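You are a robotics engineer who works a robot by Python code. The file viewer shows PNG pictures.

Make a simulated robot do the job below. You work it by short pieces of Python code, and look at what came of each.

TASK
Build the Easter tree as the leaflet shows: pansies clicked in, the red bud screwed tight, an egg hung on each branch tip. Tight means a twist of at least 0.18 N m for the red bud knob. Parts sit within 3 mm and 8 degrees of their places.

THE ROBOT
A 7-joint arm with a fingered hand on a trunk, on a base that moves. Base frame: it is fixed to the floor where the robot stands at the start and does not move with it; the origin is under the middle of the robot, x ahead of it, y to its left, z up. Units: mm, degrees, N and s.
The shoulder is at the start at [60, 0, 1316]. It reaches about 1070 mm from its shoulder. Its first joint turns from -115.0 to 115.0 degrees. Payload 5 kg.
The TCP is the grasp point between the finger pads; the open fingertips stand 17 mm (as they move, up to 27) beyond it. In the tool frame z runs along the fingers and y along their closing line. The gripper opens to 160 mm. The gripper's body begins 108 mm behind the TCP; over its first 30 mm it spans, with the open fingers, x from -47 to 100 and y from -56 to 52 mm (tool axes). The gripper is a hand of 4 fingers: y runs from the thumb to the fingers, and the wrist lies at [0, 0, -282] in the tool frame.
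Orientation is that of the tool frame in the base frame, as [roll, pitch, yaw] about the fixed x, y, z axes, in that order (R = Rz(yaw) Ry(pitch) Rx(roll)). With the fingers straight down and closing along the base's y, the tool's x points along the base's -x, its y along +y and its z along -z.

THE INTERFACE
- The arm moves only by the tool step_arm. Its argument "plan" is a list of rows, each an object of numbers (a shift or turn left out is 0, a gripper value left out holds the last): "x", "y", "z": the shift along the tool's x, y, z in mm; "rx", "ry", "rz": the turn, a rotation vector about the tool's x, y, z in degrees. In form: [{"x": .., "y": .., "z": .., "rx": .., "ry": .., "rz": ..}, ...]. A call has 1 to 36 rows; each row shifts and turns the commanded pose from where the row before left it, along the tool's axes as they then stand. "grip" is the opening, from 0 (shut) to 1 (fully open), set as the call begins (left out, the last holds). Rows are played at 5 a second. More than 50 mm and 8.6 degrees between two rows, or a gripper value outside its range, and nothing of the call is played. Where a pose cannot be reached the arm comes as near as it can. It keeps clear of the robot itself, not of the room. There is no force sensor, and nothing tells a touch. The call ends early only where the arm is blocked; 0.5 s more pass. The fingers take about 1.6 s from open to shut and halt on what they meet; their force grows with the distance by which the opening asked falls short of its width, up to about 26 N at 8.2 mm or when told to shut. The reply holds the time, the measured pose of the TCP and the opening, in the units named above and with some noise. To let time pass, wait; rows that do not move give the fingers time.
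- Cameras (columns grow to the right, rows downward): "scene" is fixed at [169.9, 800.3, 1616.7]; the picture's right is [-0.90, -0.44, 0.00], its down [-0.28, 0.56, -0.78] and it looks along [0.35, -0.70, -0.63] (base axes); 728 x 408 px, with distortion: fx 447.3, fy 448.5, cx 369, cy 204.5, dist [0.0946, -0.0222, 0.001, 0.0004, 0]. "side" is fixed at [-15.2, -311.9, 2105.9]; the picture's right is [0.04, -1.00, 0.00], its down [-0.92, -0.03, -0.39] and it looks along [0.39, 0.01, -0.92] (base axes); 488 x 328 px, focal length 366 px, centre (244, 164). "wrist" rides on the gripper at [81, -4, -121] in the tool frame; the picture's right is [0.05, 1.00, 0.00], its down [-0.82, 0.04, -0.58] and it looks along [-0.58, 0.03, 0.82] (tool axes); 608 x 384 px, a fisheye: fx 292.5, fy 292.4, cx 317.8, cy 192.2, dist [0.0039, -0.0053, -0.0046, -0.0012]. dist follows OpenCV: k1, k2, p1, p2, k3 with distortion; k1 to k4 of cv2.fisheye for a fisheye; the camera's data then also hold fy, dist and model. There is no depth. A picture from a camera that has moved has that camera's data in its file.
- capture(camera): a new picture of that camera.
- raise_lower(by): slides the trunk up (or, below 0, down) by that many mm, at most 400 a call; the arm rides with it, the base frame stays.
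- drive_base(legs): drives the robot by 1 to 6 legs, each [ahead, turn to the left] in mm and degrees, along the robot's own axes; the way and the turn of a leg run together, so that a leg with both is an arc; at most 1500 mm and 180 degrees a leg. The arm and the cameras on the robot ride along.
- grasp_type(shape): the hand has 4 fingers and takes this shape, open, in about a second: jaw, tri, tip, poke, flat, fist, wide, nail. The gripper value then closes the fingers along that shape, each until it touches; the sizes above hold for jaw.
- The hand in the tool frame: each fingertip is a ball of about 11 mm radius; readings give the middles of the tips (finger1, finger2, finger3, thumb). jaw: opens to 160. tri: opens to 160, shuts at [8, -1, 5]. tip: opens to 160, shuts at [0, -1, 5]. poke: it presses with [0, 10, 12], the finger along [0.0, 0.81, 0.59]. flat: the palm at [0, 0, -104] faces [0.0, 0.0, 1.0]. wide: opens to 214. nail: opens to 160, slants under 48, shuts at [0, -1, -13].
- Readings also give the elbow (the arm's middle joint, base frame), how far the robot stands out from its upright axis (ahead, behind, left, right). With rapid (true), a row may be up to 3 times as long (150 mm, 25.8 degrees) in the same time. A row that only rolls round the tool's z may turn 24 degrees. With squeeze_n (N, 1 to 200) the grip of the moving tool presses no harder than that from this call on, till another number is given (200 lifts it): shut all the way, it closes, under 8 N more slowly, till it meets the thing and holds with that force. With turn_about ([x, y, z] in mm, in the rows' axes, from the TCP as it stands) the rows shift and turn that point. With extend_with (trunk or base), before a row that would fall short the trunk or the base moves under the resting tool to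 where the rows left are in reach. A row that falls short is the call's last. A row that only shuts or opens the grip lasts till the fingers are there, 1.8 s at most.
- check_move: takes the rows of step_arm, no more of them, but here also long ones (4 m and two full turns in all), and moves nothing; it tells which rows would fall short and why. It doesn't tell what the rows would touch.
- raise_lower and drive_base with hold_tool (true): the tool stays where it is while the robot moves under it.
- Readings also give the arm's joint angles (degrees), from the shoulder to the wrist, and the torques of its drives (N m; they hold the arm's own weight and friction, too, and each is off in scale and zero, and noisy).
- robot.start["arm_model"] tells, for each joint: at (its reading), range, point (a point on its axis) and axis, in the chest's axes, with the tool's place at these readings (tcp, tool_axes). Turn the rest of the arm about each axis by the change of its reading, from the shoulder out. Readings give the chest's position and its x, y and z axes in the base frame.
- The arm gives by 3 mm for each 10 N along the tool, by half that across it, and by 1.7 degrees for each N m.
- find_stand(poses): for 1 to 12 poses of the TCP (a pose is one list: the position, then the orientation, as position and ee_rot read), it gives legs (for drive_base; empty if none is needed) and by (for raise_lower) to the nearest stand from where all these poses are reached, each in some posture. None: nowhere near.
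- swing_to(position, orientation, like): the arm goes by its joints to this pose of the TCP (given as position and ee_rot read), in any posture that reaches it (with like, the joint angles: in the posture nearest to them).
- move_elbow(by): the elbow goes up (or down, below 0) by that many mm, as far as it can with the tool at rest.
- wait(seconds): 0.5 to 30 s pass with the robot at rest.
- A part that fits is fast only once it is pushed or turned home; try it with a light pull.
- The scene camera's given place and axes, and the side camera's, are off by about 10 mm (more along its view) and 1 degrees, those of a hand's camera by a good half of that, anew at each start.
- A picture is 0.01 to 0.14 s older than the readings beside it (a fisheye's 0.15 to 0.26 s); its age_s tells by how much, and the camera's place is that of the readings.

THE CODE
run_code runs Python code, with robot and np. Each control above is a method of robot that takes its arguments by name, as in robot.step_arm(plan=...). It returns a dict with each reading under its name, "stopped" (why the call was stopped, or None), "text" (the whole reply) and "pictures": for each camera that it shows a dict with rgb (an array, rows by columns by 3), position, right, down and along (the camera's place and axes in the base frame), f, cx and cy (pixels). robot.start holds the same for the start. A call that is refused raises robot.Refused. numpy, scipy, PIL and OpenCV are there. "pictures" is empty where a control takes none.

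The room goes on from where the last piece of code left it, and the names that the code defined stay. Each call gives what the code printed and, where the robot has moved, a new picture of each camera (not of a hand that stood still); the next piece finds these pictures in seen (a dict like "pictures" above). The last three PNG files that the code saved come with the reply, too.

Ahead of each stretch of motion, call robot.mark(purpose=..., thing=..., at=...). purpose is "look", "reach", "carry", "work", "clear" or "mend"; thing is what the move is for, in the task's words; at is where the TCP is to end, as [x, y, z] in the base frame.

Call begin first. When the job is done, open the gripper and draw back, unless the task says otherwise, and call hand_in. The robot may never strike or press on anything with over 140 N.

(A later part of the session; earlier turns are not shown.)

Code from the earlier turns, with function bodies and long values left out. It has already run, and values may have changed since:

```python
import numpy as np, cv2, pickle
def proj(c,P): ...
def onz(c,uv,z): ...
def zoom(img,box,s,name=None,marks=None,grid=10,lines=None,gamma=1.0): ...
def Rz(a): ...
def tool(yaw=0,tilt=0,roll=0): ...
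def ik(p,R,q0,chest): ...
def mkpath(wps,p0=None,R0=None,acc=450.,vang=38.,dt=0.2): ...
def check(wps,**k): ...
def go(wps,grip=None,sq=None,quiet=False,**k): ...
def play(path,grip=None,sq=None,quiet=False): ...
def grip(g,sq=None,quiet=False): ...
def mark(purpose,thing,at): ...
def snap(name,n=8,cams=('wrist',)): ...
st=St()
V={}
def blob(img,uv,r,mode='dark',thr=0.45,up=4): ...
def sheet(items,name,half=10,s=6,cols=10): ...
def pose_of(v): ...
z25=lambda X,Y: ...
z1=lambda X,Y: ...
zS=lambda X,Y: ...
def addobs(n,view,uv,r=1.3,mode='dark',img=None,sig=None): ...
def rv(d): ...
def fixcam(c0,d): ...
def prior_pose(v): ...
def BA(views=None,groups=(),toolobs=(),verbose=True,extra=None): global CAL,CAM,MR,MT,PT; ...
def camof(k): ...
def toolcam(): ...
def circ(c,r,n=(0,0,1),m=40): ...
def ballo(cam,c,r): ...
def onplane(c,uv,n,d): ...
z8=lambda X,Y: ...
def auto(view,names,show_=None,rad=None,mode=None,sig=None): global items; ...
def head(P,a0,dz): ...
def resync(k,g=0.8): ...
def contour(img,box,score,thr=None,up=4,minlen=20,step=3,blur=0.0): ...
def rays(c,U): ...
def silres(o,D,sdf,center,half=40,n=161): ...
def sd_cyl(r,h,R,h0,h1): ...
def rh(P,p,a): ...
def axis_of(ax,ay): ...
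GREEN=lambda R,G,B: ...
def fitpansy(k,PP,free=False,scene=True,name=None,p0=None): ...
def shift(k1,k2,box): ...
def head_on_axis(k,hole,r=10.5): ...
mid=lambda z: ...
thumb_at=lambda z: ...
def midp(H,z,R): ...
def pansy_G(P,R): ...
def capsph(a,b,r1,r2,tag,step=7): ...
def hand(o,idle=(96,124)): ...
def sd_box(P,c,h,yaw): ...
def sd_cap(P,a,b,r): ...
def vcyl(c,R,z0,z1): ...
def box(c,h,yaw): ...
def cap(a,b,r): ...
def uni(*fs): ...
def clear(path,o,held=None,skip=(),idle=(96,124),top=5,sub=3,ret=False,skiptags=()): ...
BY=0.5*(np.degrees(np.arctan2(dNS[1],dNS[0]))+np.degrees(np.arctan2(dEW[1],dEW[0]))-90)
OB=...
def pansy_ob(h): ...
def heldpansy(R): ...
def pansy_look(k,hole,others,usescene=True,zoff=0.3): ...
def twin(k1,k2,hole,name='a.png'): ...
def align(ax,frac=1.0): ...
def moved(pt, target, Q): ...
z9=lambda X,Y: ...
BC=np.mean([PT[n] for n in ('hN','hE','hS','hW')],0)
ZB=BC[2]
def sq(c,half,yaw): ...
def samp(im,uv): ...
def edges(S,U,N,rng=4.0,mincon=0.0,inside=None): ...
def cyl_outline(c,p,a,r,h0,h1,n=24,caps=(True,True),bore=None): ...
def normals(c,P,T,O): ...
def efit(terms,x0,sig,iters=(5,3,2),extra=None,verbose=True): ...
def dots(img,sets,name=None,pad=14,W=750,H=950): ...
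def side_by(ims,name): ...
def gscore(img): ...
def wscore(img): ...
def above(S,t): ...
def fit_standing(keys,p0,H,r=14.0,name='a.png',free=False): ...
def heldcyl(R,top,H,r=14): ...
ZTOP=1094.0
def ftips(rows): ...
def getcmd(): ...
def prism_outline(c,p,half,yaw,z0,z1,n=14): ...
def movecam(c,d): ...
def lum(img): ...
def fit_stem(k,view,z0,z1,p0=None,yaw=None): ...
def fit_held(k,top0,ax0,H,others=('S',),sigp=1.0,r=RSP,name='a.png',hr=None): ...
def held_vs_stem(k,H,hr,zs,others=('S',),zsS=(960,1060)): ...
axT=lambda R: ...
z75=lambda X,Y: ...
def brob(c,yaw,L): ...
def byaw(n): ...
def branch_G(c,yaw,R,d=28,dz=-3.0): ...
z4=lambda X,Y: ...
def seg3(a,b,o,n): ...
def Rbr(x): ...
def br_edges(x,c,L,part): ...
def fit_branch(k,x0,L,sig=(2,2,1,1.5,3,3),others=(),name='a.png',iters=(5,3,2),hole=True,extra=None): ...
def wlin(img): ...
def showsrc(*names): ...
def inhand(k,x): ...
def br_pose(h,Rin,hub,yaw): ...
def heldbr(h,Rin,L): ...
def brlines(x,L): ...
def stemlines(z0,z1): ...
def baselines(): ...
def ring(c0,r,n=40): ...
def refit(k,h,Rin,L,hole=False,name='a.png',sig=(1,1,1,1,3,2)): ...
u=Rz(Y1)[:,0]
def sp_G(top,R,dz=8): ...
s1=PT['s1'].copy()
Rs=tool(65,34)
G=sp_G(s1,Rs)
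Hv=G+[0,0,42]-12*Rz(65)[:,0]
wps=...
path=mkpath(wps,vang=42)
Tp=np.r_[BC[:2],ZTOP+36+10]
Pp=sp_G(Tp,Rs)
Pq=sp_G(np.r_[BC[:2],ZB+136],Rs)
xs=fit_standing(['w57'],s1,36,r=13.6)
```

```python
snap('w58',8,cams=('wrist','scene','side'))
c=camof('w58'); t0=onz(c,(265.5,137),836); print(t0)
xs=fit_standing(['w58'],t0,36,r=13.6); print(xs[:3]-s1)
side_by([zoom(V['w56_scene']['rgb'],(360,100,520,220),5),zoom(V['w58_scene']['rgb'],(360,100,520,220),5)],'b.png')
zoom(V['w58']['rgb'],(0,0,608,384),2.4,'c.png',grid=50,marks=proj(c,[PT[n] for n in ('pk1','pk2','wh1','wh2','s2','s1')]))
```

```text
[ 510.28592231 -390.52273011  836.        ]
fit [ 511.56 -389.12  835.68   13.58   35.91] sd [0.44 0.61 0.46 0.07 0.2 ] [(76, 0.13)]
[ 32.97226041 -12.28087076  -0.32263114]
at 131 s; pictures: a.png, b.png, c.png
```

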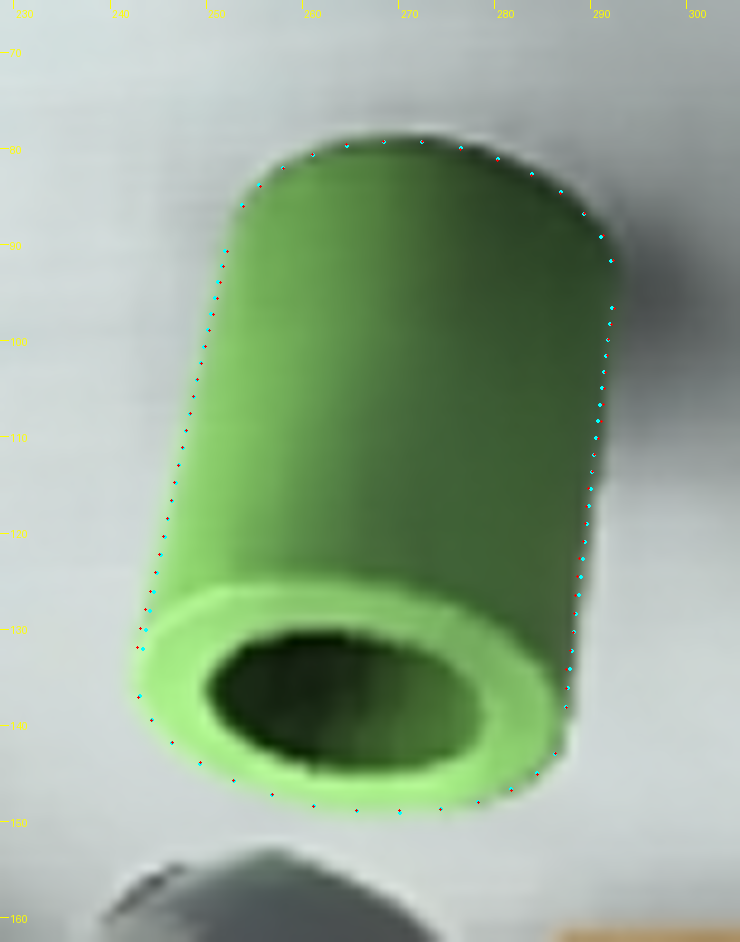

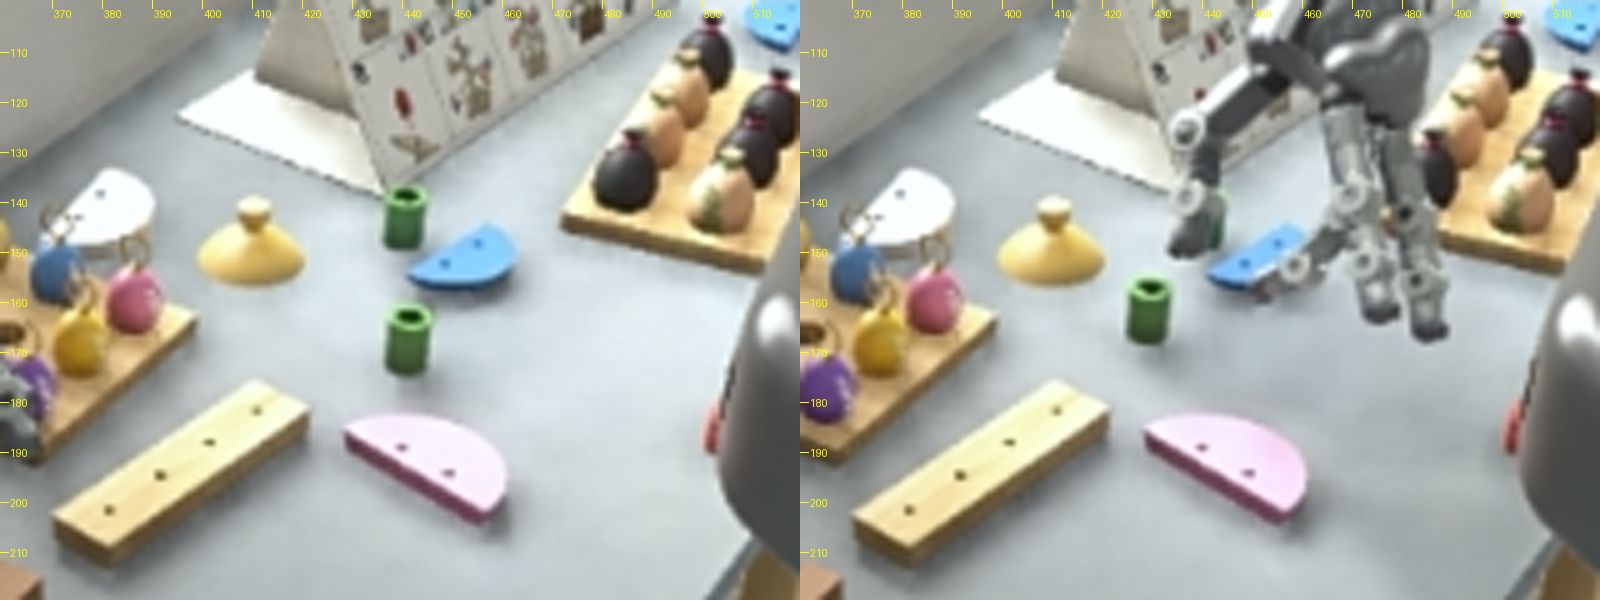

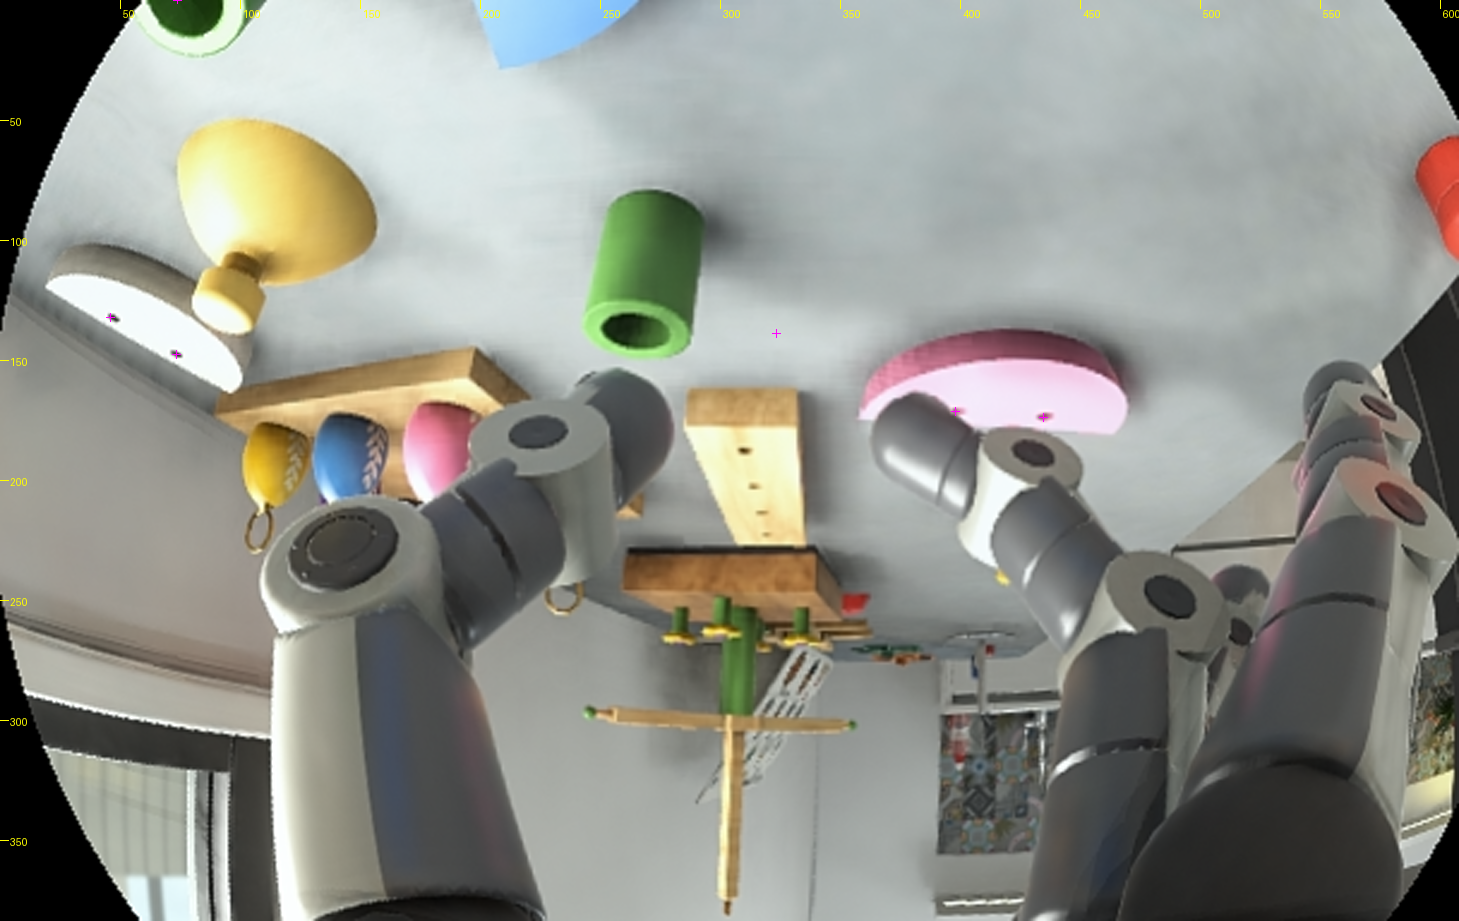

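```python
s1=xs[:3].copy(); OB['s1']=vcyl(s1[:2],13.6,800,836)
p,R=prior_pose(V['w58']); err=p-st.cp; print(err)
G=sp_G(s1,Rs,dz=9)+1.0*Rs[:,1]*0-err
wps=[(G+[0,0,36]-4*Rz(65)[:,0],Rs,90,12),(G,Rs,60)]
clear(mkpath(wps),41,idle=(124,)); clear([(G+err,Rs),(G+err+[0,0,.1],Rs)],27,idle=(96,110),skip=('s1',))
mark('reach','short spacer',G)
go(wps)
snap('w59',8,cams=('wrist',))
xs=fit_standing(['w59'],s1,36,r=13.6); p,R=prior_pose(V['w59']); print('axis at ball level in tool',R.T@(xs[:3]-[0,0,9]-p))
```

```text
[ 0.33222263 -0.73575415 -0.86777959]
clear [(6.3, 's1', 'ttip', np.float64(1.0)), (15.1, 'table', 'ttip', np.float64(1.0)), (16.6, 'dome', 'tm', np.float64(1.0)), (37.0, 'pink', 'idle-30', np.float64(1.0)), (51.1, 'bud', 'idle30', np.float64(0.0))]
clear [(0.3, 'table', 'idle30', np.float64(0.0)), (16.9, 'dome', 'tm', np.float64(0.0)), (21.2, 'pink', 'idle-30', np.float64(0.0)), (53.8, 'blue', 'tm', np.float64(0.0)), (54.4, 's2', 'cam', np.float64(0.0))]
t 132.4 stopped None pos [511.3, -390.9, 831.1] cmd [ 510.  -390.9  831.7] dp [ 1.3  0.  -0.6] drot [ 0.04 -0.38  0.28]
  open 41.5 tip tips [[30.2, 125.3, -15.4], [-0.5, 30.6, 5.9], [-29.8, 124.1, -14.0], [0.4, -33.2, 3.9]]
  q [51.0, 75.5, -13.3, 74.5, 28.0, 73.6, 92.2] tau [1.51, -47.22, -0.31, -5.25, 0.24, 1.09, 0.25] elbow [363.9, -303.2, 1373.4] chest [69.2, -0.2, 1314.7]
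fit [ 513.72 -388.82  837.29   13.6    36.14] sd [0.28 0.66 0.26 0.07 0.2 ] [(76, 0.17)]
axis at ball level in tool [-1.34931181 -1.72951304  4.45581271]
at 132 s; pictures: scene, wrist, side, a.png
```

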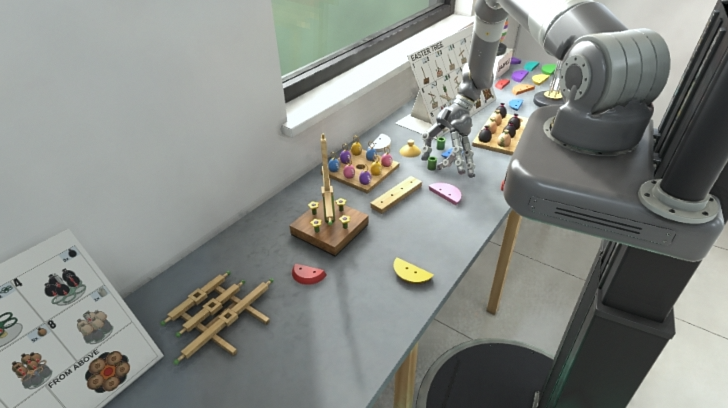

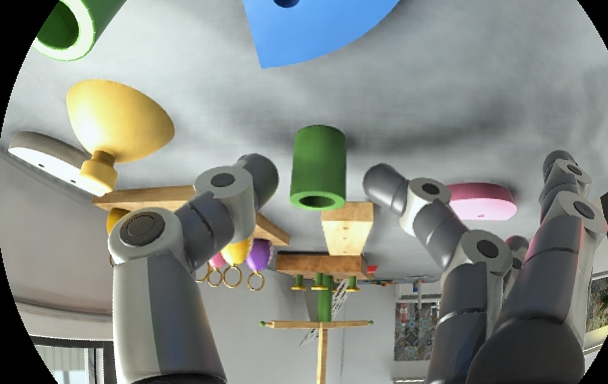

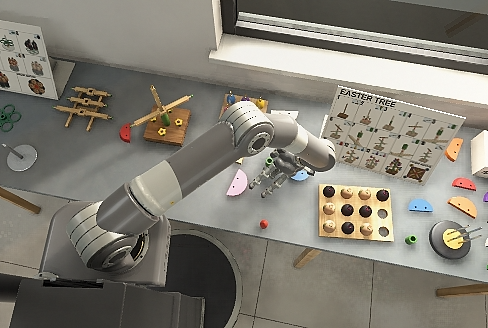

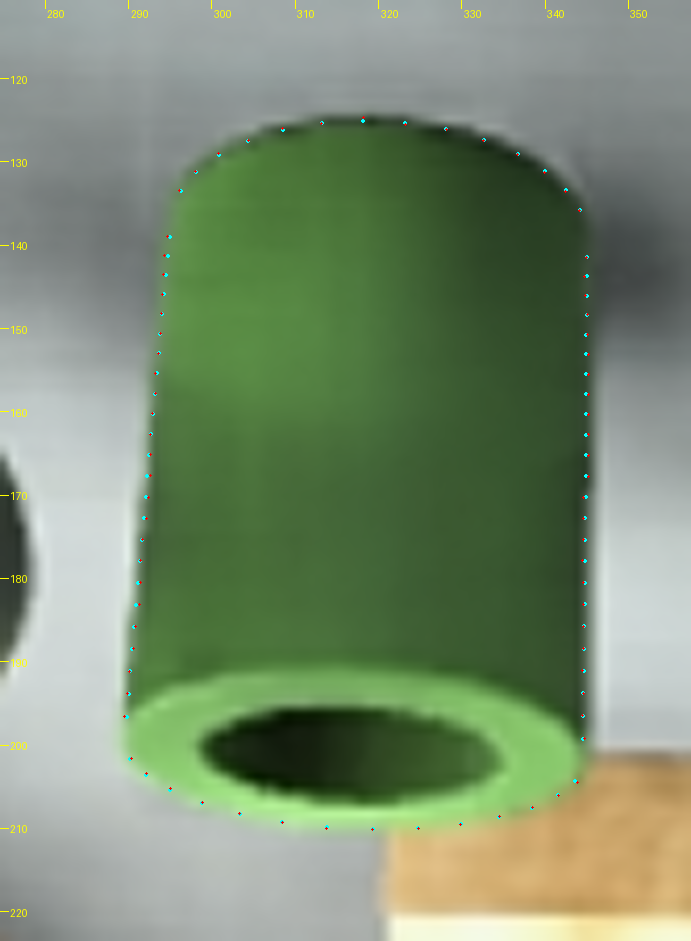

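```python
d=0.8*Rz(65)[:,0]-1.2*Rs[:,1]
Gc=st.cp+d
play([(st.cp,Rs),(Gc,Rs),(Gc,Rs),(Gc,Rs)],grip=0.0,sq=12)
print('open',st.r['opening'])
OB.pop('s1')
up=Rs.T@[0,0,1.]; topT=np.array([0,0,5.])+9*up; aT=up.copy()
Pp=np.r_[BC[:2],ZTOP+36+10]-Rs@topT; Pq=np.r_[BC[:2],ZB+136]-Rs@topT
wps=[(Gc+[0,0,70],Rs,130,35),(Pp+[-35,-90,8],Rs,220,50),(Pp,Rs,120)]
clear(mkpath(wps)[2:],25,held=heldcyl(Rs,9,36))
if 20<st.r['opening']<29:
    mark('carry','short spacer',Pq); go(wps)
    snap('w60',8,cams=('wrist','scene','side'))
    zoom(V['w60']['rgb'],(230,0,420,260),3.5,'c.png',grid=20)
```

```text
t 133.5 stopped None pos [512.1, -390.7, 831.5] cmd [ 511.5 -390.7  831.7] dp [ 0.6 -0.  -0.2] drot [ 0.04 -0.38  0.08]
  open 20.4 tip tips [[30.2, 125.3, -15.4], [0.5, 22.5, 7.5], [-29.8, 124.1, -14.0], [0.2, -23.1, 6.0]]
  q [50.9, 75.5, -13.4, 74.4, 28.0, 73.6, 92.4] tau [1.34, -46.29, -0.2, -5.53, 0.13, 1.11, 0.15] elbow [364.7, -303.3, 1376.0] chest [70.1, -0.1, 1315.6]
open 20.4
clear [(3.0, 'stem', 'held', np.float64(1.0)), (26.2, 'table', 'held', np.float64(0.0)), (41.3, 'dome', 'tm', np.float64(0.0)), (45.8, 'pink', 'idle30', np.float64(0.0)), (62.3, 'blue', 'held', np.float64(0.0))]
t 137.4 stopped None pos [659.5, 11.2, 1133.2] cmd [ 660.    12.8 1135.1] dp [-0.5 -1.6 -1.9] drot [ 0.11 -0.23  0.19]
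  open 21.6 tip tips [[30.5, 98.3, 2.3], [0.2, 21.7, 6.2], [-30.1, 98.5, 4.6], [-0.2, -22.9, 4.1]]
  q [7.8, 25.8, -9.6, 115.4, 40.0, 56.6, 132.2] tau [1.58, -33.97, 1.62, -6.93, 0.61, 1.09, 0.09] elbow [330.7, -33.2, 1646.8] chest [70.2, 0.0, 1315.5]
at 137 s; pictures: scene, wrist, side, c.png
```

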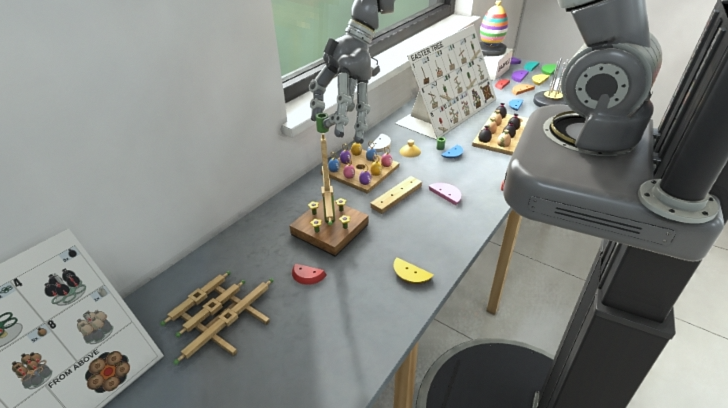

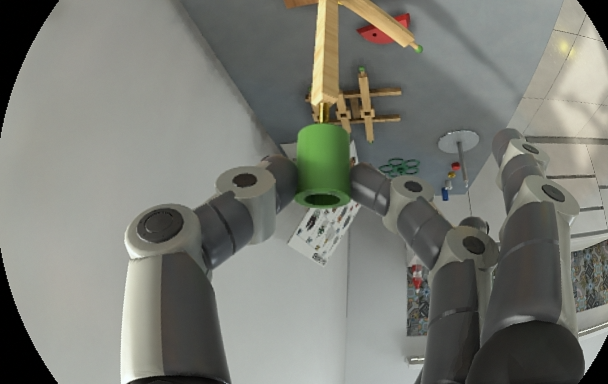

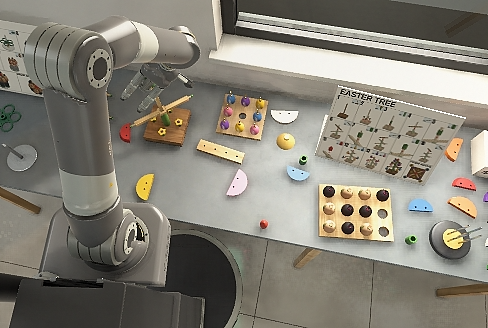

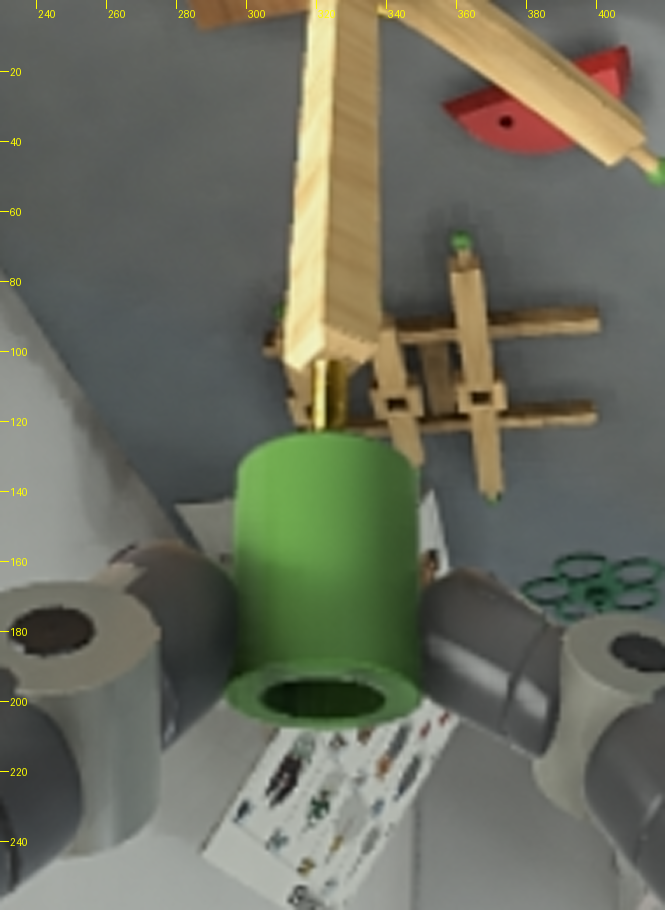

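```python
t,a,b,xs=held_vs_stem('w60',36,20,(985,1070))
p,R=prior_pose(V['w60']); print('top in tool',R.T@(t-p),topT,b)
```

```text
fit [ 659.83   14.44 1139.44   -1.26    1.65   13.62   13.5 ] sd [0.13 0.3  0.17 0.31 0.79 0.05 0.4 ] [(72, 0.25)]
fit [661.73  14.65   6.37] sd [0.57 1.35 0.08] [(27, 0.14)]
bottom - stem [array([  -1.11,   -1.24, 1103.46]), ('scene lateral', array([0.85, 0.53]), -0.79, 'wrist says', -1.61)] axis [-1.25  1.65]
top in tool [-4.87833966  0.74203464 -2.92990828] [-5.03273613  0.         -2.46133815] [ 660.61904613   13.40948873 1103.46167365]
at 137 s; pictures: a.png, b.png
```

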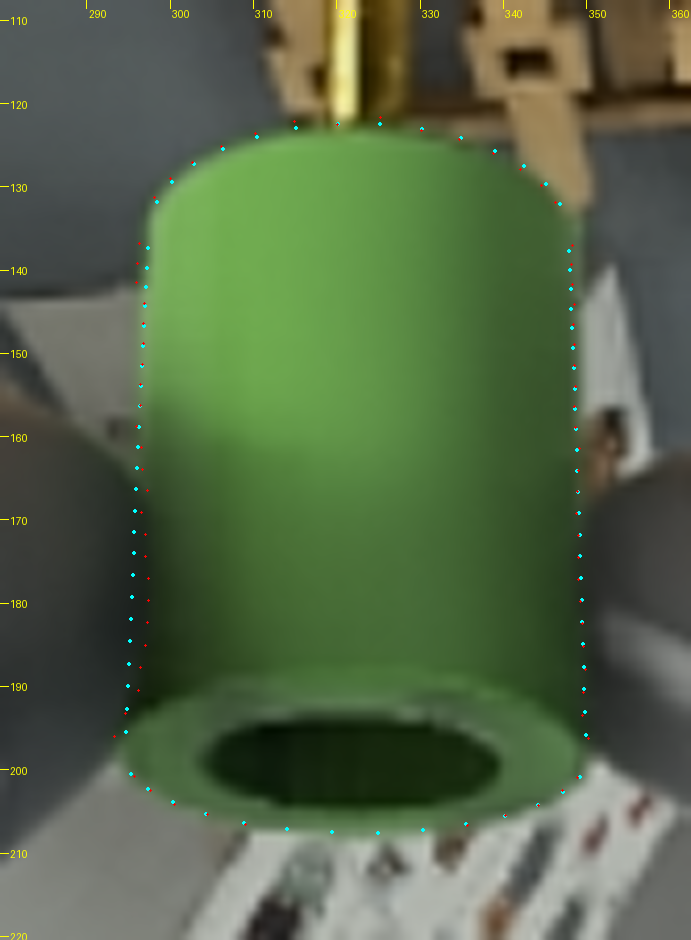

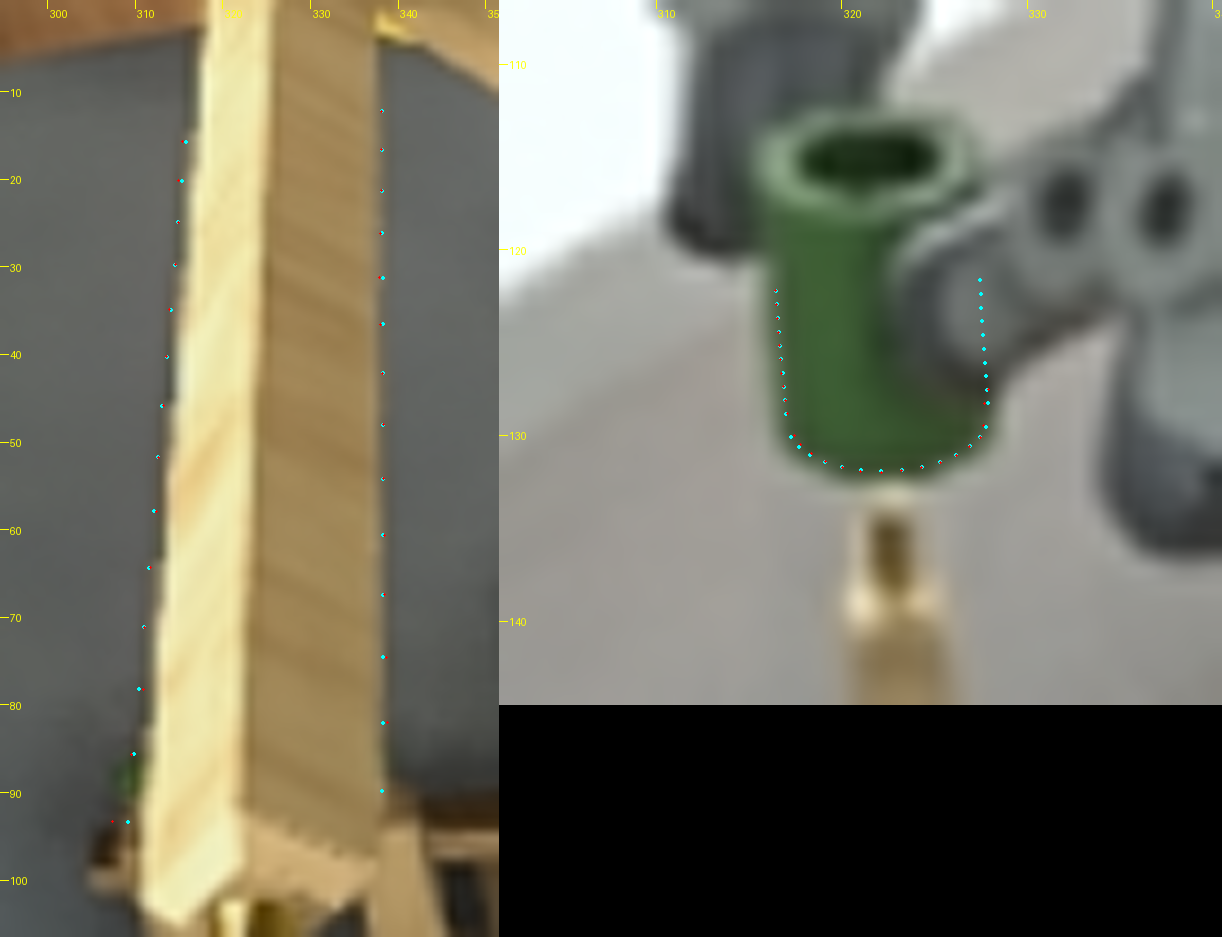

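```python
f_=Rz(65)[:,0]; n_=Rz(65)[:,1]
Q=align(a,0.8); p1,R1_=moved(b,b+1.0*f_-0.3*n_+[0,0,-12],Q)
p2=p1+[0,0,-45]
go([(p1,R1_,35,4),(p2,R1_,35)],sq=9,grip=0.0)
snap('w61',6,cams=('wrist','scene'))
print(shift('w60','w61',(296,135,350,208)),shift('w53_scene','w61_scene',(290,215,370,255)))
zoom(V['w61']['rgb'],(230,0,420,300),3.2,'c.png',grid=20)
```

```text
t 139.6 stopped None pos [660.1, 13.9, 1077.4] cmd [ 661.2   12.9 1078.1] dp [-1.1  1.  -0.7] drot [-0.06 -0.23  0.15]
  open 22.3 tip tips [[29.5, 94.2, 3.6], [-0.3, 22.2, 6.1], [-30.2, 93.9, 5.2], [-0.2, -22.9, 4.1]]
  q [10.6, 33.1, -6.7, 114.6, 45.6, 53.3, 127.0] tau [1.15, -35.0, 2.12, -6.7, 0.59, 1.0, 0.12] elbow [368.4, -47.0, 1616.7] chest [70.0, -0.2, 1316.0]
[ 0.17 -0.17] [-0.01  0.12]
at 140 s; pictures: scene, wrist, side, c.png
```

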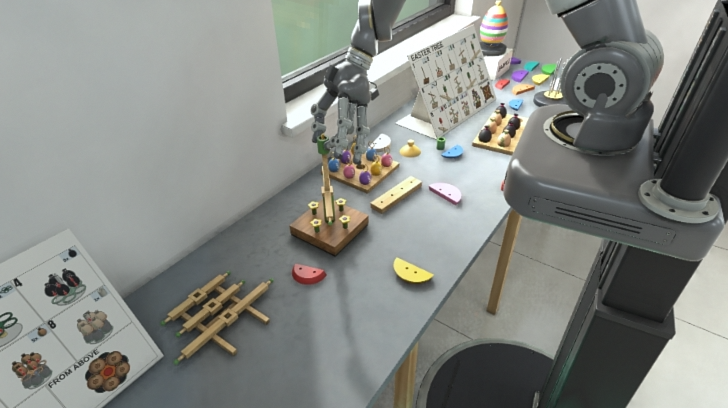

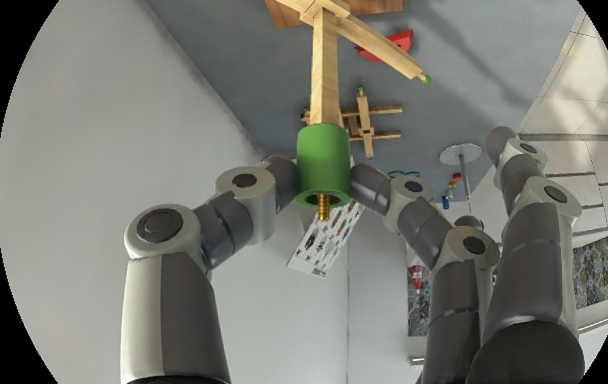

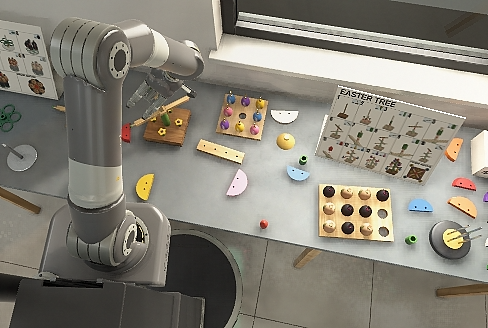

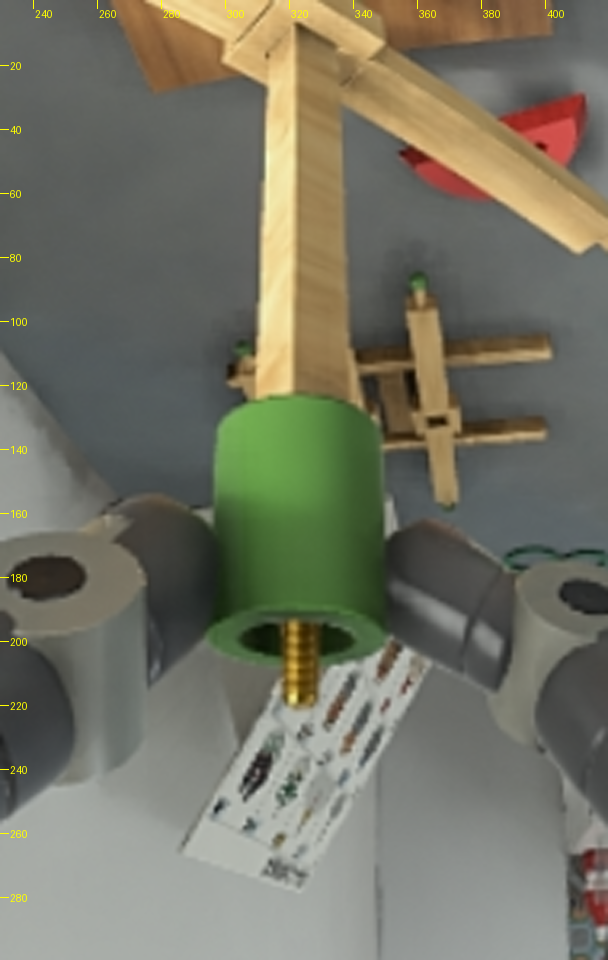

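```python
p,R=prior_pose(V['w60']); topT=R.T@(t-p); 
p,R=prior_pose(V['w61']); tz=(p+R@topT)[2]; print(tz)
dz=ZB+136-tz
go([(st.cp+[0,0,dz+8],st.cR,75,3),(st.cp+[0,0,dz-0.2],st.cR,25)])
snap('w62',6,cams=('wrist','scene','side'))
print(shift('w61','w62',(296,135,350,190)),shift('w53_scene','w62_scene',(290,225,370,255)))
zoom(V['w62']['rgb'],(230,40,420,300),3.6,'c.png',grid=20)
side_by([zoom(V['w50']['rgb'],(90,100,260,230),4.5),zoom(V['w51']['rgb'],(120,60,290,190),4.5)],'b.png')
```

```text
1083.0100374694687
t 141.8 stopped None pos [661.7, 13.1, 967.5] cmd [661.2  12.9 966.3] dp [0.5 0.2 1.2] drot [ 0.06 -0.2   0.2 ]
  open 22.3 tip tips [[29.8, 95.0, 5.3], [-0.3, 22.2, 6.1], [-30.2, 93.9, 5.2], [-0.2, -22.9, 4.1]]
  q [13.6, 47.1, -3.0, 111.9, 58.1, 45.9, 114.8] tau [1.8, -37.79, 3.16, -4.11, 0.31, 0.95, 0.07] elbow [432.5, -72.8, 1551.0] chest [69.8, 0.1, 1316.0]
[ 0.41 -0.34] [0.07 0.02]
at 142 s; pictures: scene, wrist, side, c.png, b.png
```

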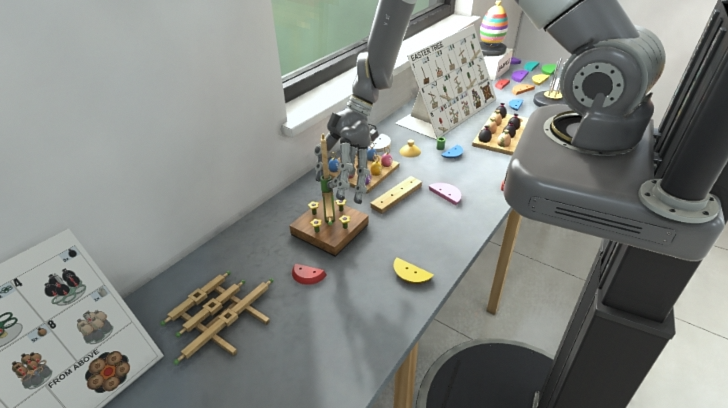

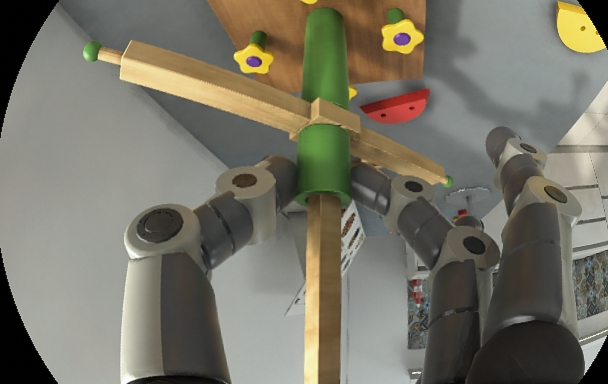

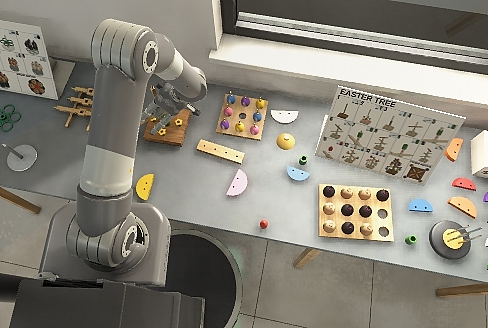

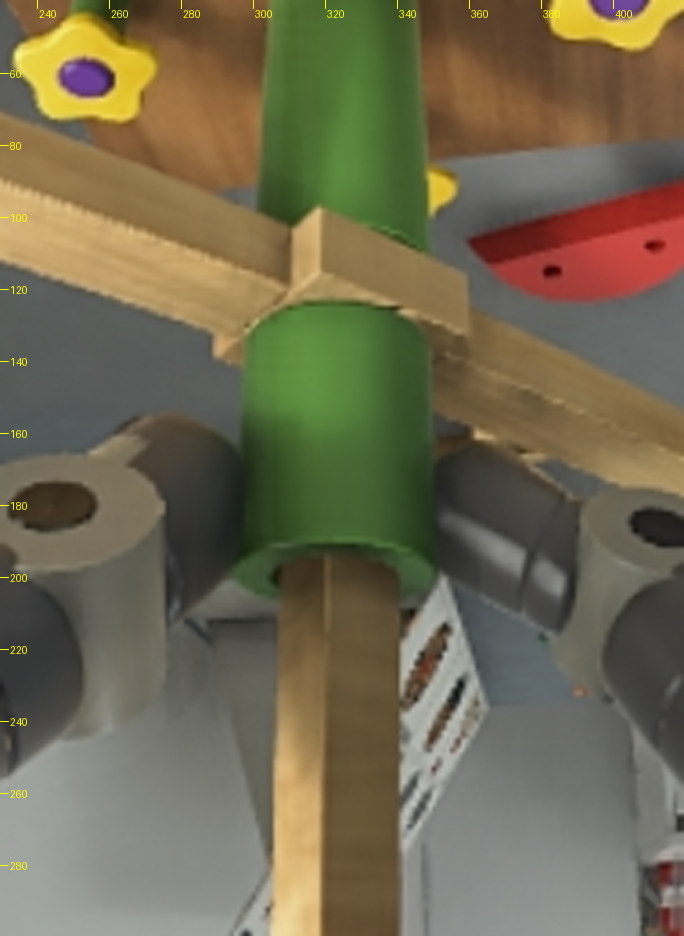

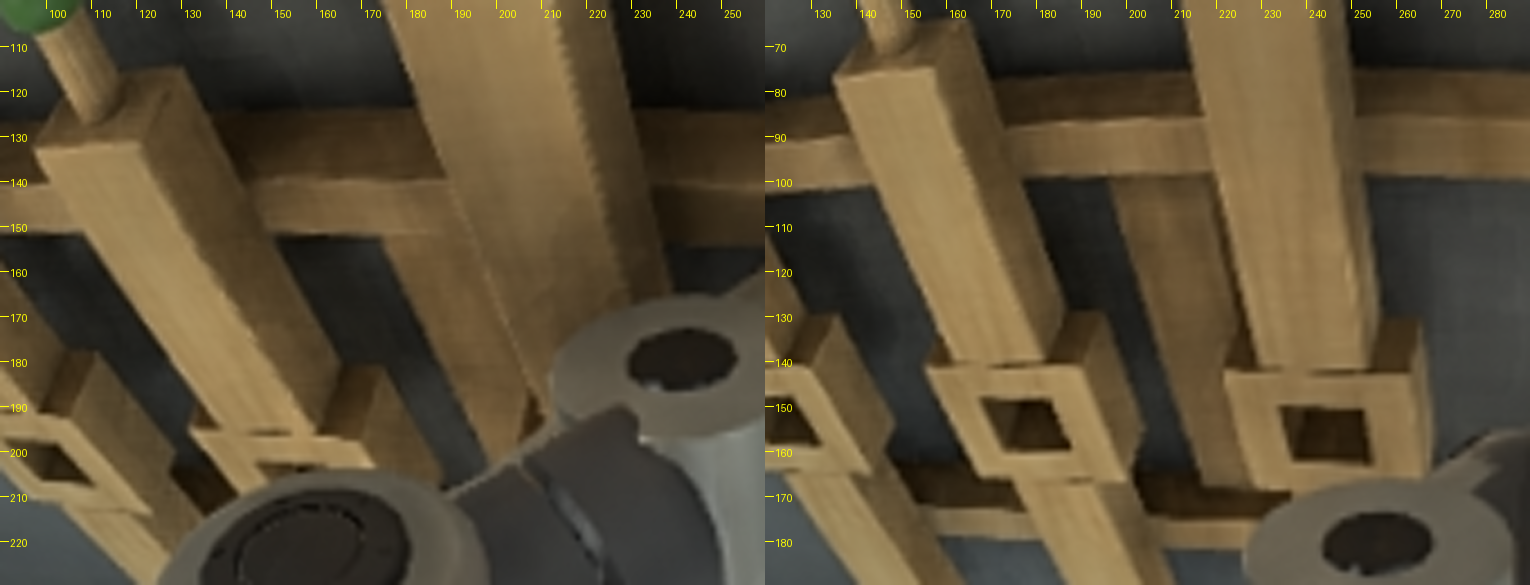

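```python
xB=fit_branch('w51',np.r_[PT['B0'],80.3,0,0],126,sig=(2,2,1,1.5,.3,.3),name='a.png'); xC=fit_branch('w51',np.r_[PT['C0'],80.3,0,0],86,sig=(2,2,1,1.5,.3,.3),name='b.png')
c=camof('w51'); Rw=Rz(xB[3]); loc=lambda P:(Rw.T@(np.array(P)-xB[:3])).round(1)
zr=xB[2]-12
for uv,z in [((185,100),zr),((280,99.5),zr),((190,86.5),zr),((190,76.5),zr-11),((220,174.5),zr),((220,181),zr),((196,100),zr-7),((217,167.5),zr-7)]: print(uv,loc(onz(c,uv,z)))
print(loc(xC[:3]), [ (n,PT[n].round(1)) for n in ('B0','C0','D0')])
c=camof('w60'); print([loc(onz(c,uv,zr)) for uv in [(400,93),(399,119.5)]])
```

```text
fit [709.27 370.52 822.75  80.27   0.36  -0.18] sd [0.18 0.38 0.33 0.09 0.22 0.25] [(54, 0.13), (22, 0.19)]
fit [759.76 362.51 822.32  80.4    0.34  -0.13] sd [0.34 0.39 0.36 0.15 0.17 0.25] [(58, 0.23), (22, 0.11)]
(185, 100) [-40.  -36.9 -12. ]
(280, 99.5) [-40.8  24.8 -12. ]
(190, 86.5) [-50.7 -30.6 -12. ]
(190, 76.5) [-50.7 -34.7 -23. ]
(220, 174.5) [ 39.5 -29.  -12. ]
(220, 181) [ 49.  -31.1 -12. ]
(196, 100) [-34.1 -32.9 -19. ]
(217, 167.5) [ 39.3 -33.3 -19. ]
[  0.6 -51.1  -0.4] [('B0', array([708. , 368.4, 822.6])), ('C0', array([757.5, 359.3, 822.6])), ('D0', array([806.8, 350.8, 822.6]))]
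[array([-46.1,  66.8, -12. ]), array([ 44.4,  66.4, -12. ])]
at 142 s; pictures: a.png, b.png
```

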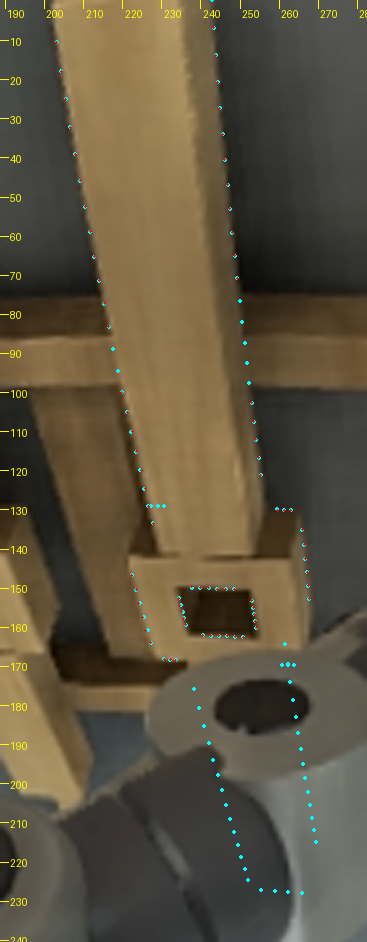

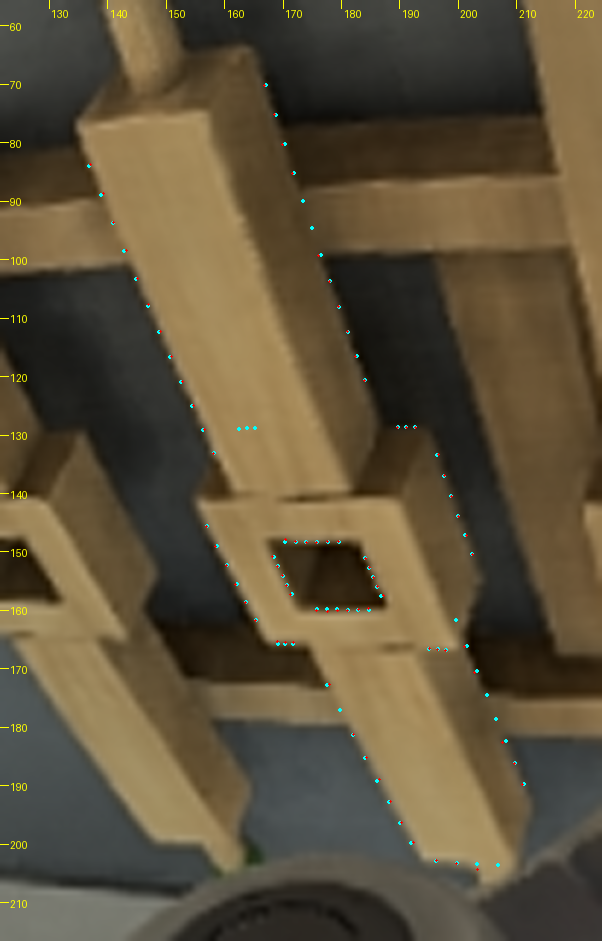

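```python
B0=np.r_[PT['B0'][:2],822.6]; RW=Rz(80.3)
OB['rails']=uni(box(B0+RW@[45,-25,-17.3],(5,91,5.3),80.3),box(B0+RW@[-45,-25,-17.3],(5,91,5.3),80.3),box(B0+RW@[0,-25,-20.7],(45,8,2),80.3))
OB['sp1']=vcyl(BC[:2],13.6,ZB+100,ZB+136)
def hub_G(c,R,dz=4.5): return np.array(c,float)-[0,0,dz]-5*R[:,2]
PHI=41
for tl in (24,30,36):
    R=tool(80.3+PHI-90,tl); G=hub_G(B0,R); print(tl); clear([(G+[0,0,40],R),(G,R)],47,idle=(124,),sub=20,top=5); clear([(G+[0,0,.1],R),(G,R)],39,idle=(110,),top=5)
RB=tool(80.3+PHI-90,30); GB=hub_G(B0,RB); HvB=GB+[0,0,40]
f_=Rz(65)[:,0]
wps=[(st.cp-45*f_+[0,0,15],st.cR,120,25),([545,-10,1000],tool(58,32),200,45),([570,210,985],tool(40,30),220,70),(HvB+[-12,-15,25],RB,200,20),(HvB,RB,100)]
path=mkpath(wps); clear(path,47,top=7); clear(path[3:],47,top=7)
def jpath(path,q=None,every=2):
    q=st.q.copy() if q is None else q
    for i,(p,R) in enumerate(path):
        q,e=ik(p,R,q,st.chest)
        if i%every==0 or i==len(path)-1: print(i,q.round(0),round(e,1))
    return q
RP=tool(BY+45+PHI-90,30); Pp=hub_G(np.r_[BC[:2],ZTOP+22],RP); Pq=hub_G(np.r_[BC[:2],ZB+148],RP)
w2=[(GB,RB,60),(GB+[0,0,60],RB,100,30),([690,290,1080],tool(20,30),200,70),(Pp+[0,100,22],tool(-5,30),200,40),(Pp,RP,120),(Pq,RP,100)]
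check(wps+w2); q=jpath(mkpath(wps+w2),every=3)
```

```text
24
clear [(1.8, 'rails', 'ttip', np.float64(1.0)), (2.5, 'brB', 'ftip', np.float64(0.9)), (4.9, 'brC', 'td', np.float64(1.0)), (5.7, 'table', 'ttip', np.float64(1.0)), (41.1, 'leaflet2', 'idle-30', np.float64(0.0))]
clear [(-1.4, 'brB', 'ftip', np.float64(0.0)), (1.9, 'table', 'idle30', np.float64(1.0)), (2.1, 'rails', 'ttip', np.float64(1.0)), (6.0, 'brC', 'ttip', np.float64(0.0)), (45.2, 'leaflet2', 'idle-30', np.float64(0.0))]
30
clear [(1.7, 'rails', 'ttip', np.float64(1.0)), (2.5, 'brB', 'ftip', np.float64(0.9)), (5.4, 'brC', 'ttip', np.float64(0.95)), (5.7, 'table', 'ttip', np.float64(1.0)), (44.0, 'leaflet2', 'idle-30', np.float64(0.0))]
clear [(-1.4, 'brB', 'ftip', np.float64(0.0)), (-1.3, 'table', 'idle30', np.float64(1.0)), (2.1, 'rails', 'ttip', np.float64(1.0)), (6.1, 'brC', 'ttip', np.float64(0.0)), (46.9, 'leaflet2', 'idle-30', np.float64(0.0))]
36
clear [(1.7, 'rails', 'ttip', np.float64(1.0)), (2.0, 'brB', 'td', np.float64(1.0)), (5.3, 'table', 'idle30', np.float64(1.0)), (5.5, 'brC', 'ttip', np.float64(0.95)), (47.1, 'leaflet2', 'idle-30', np.float64(0.0))]
clear [(-4.4, 'table', 'idle30', np.float64(1.0)), (-1.4, 'brB', 'ftip', np.float64(0.0)), (2.0, 'rails', 'ttip', np.float64(1.0)), (6.2, 'brC', 'ttip', np.float64(0.0)), (48.7, 'leaflet2', 'idle-30', np.float64(0.0))]
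clear [(8.9, 'sp1', 'ftip', np.float64(0.0)), (14.0, 'stem', 'ftip', np.float64(0.0)), (16.2, 'br1', 'ttip', np.float64(0.02)), (25.9, 'brB', 'ftip', np.float64(1.0)), (27.5, 'brC', 'ttip', np.float64(1.0)), (27.7, 'rails', 'idle30', np.float64(1.0)), (32.3, 'trunk', 'ttip', np.float64(0.0))]
clear [(25.9, 'brB', 'ftip', np.float64(1.0)), (27.5, 'brC', 'ttip', np.float64(1.0)), (27.7, 'rails', 'idle30', np.float64(1.0)), (28.6, 'sp1', 'ttip', np.float64(0.0)), (32.9, 'stem', 'ttip', np.float64(0.0)), (33.5, 'table', 'idle30', np.float64(1.0)), (37.7, 'br1', 'ttip', np.float64(0.38))]
45 rows: every row is in reach
fingertips at the last pose, as now bent (base frame): [[656.0, 114.0, 964.0], [666.0, 38.0, 978.0], [706.0, 103.0, 994.0], [656.0, -6.0, 980.0]]
0 [ 13.  47.  -3. 112.  58.  46. 115.] 0.0
3 [ 18.  42.  -4. 119.  58.  46. 111.] 0.0
6 [ 13.  33.   2. 139.  95.  32.  97.] 0.0
9 [-13.  35.   1. 137. 138.  27.  91.] 0.0
12 [-28.  46.  -2. 121. 157.  20.  95.] 0.0
15 [-36.  59.  -5. 100. 164.  11. 104.] 0.0
18 [-37.  65.  -5.  95. 164.  11. 105.] 0.0
21 [-37.  67.  -5.  93. 164.  12. 105.] 0.0
24 [-36.  56.  -5. 101. 164.   8. 107.] 0.0
27 [-36.  40.  -7. 111. 164.   0. 115.] 0.0
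30 [-39.  26. -14. 120. 164.  -6. 125.] 0.0
33 [-44.  19. -28. 128. 164.  -9. 133.] 0.0
36 [-36.  19. -28. 130. 163.  -6. 130.] 0.0
39 [-31.  23. -27. 131. 162.   0. 128.] 0.0
42 [-31.  33. -27. 131. 162.  10. 127.] 0.0
45 [-31.  41. -26. 130. 162.  18. 126.] 0.0
at 142 s; pictures: scene, wrist, side
```

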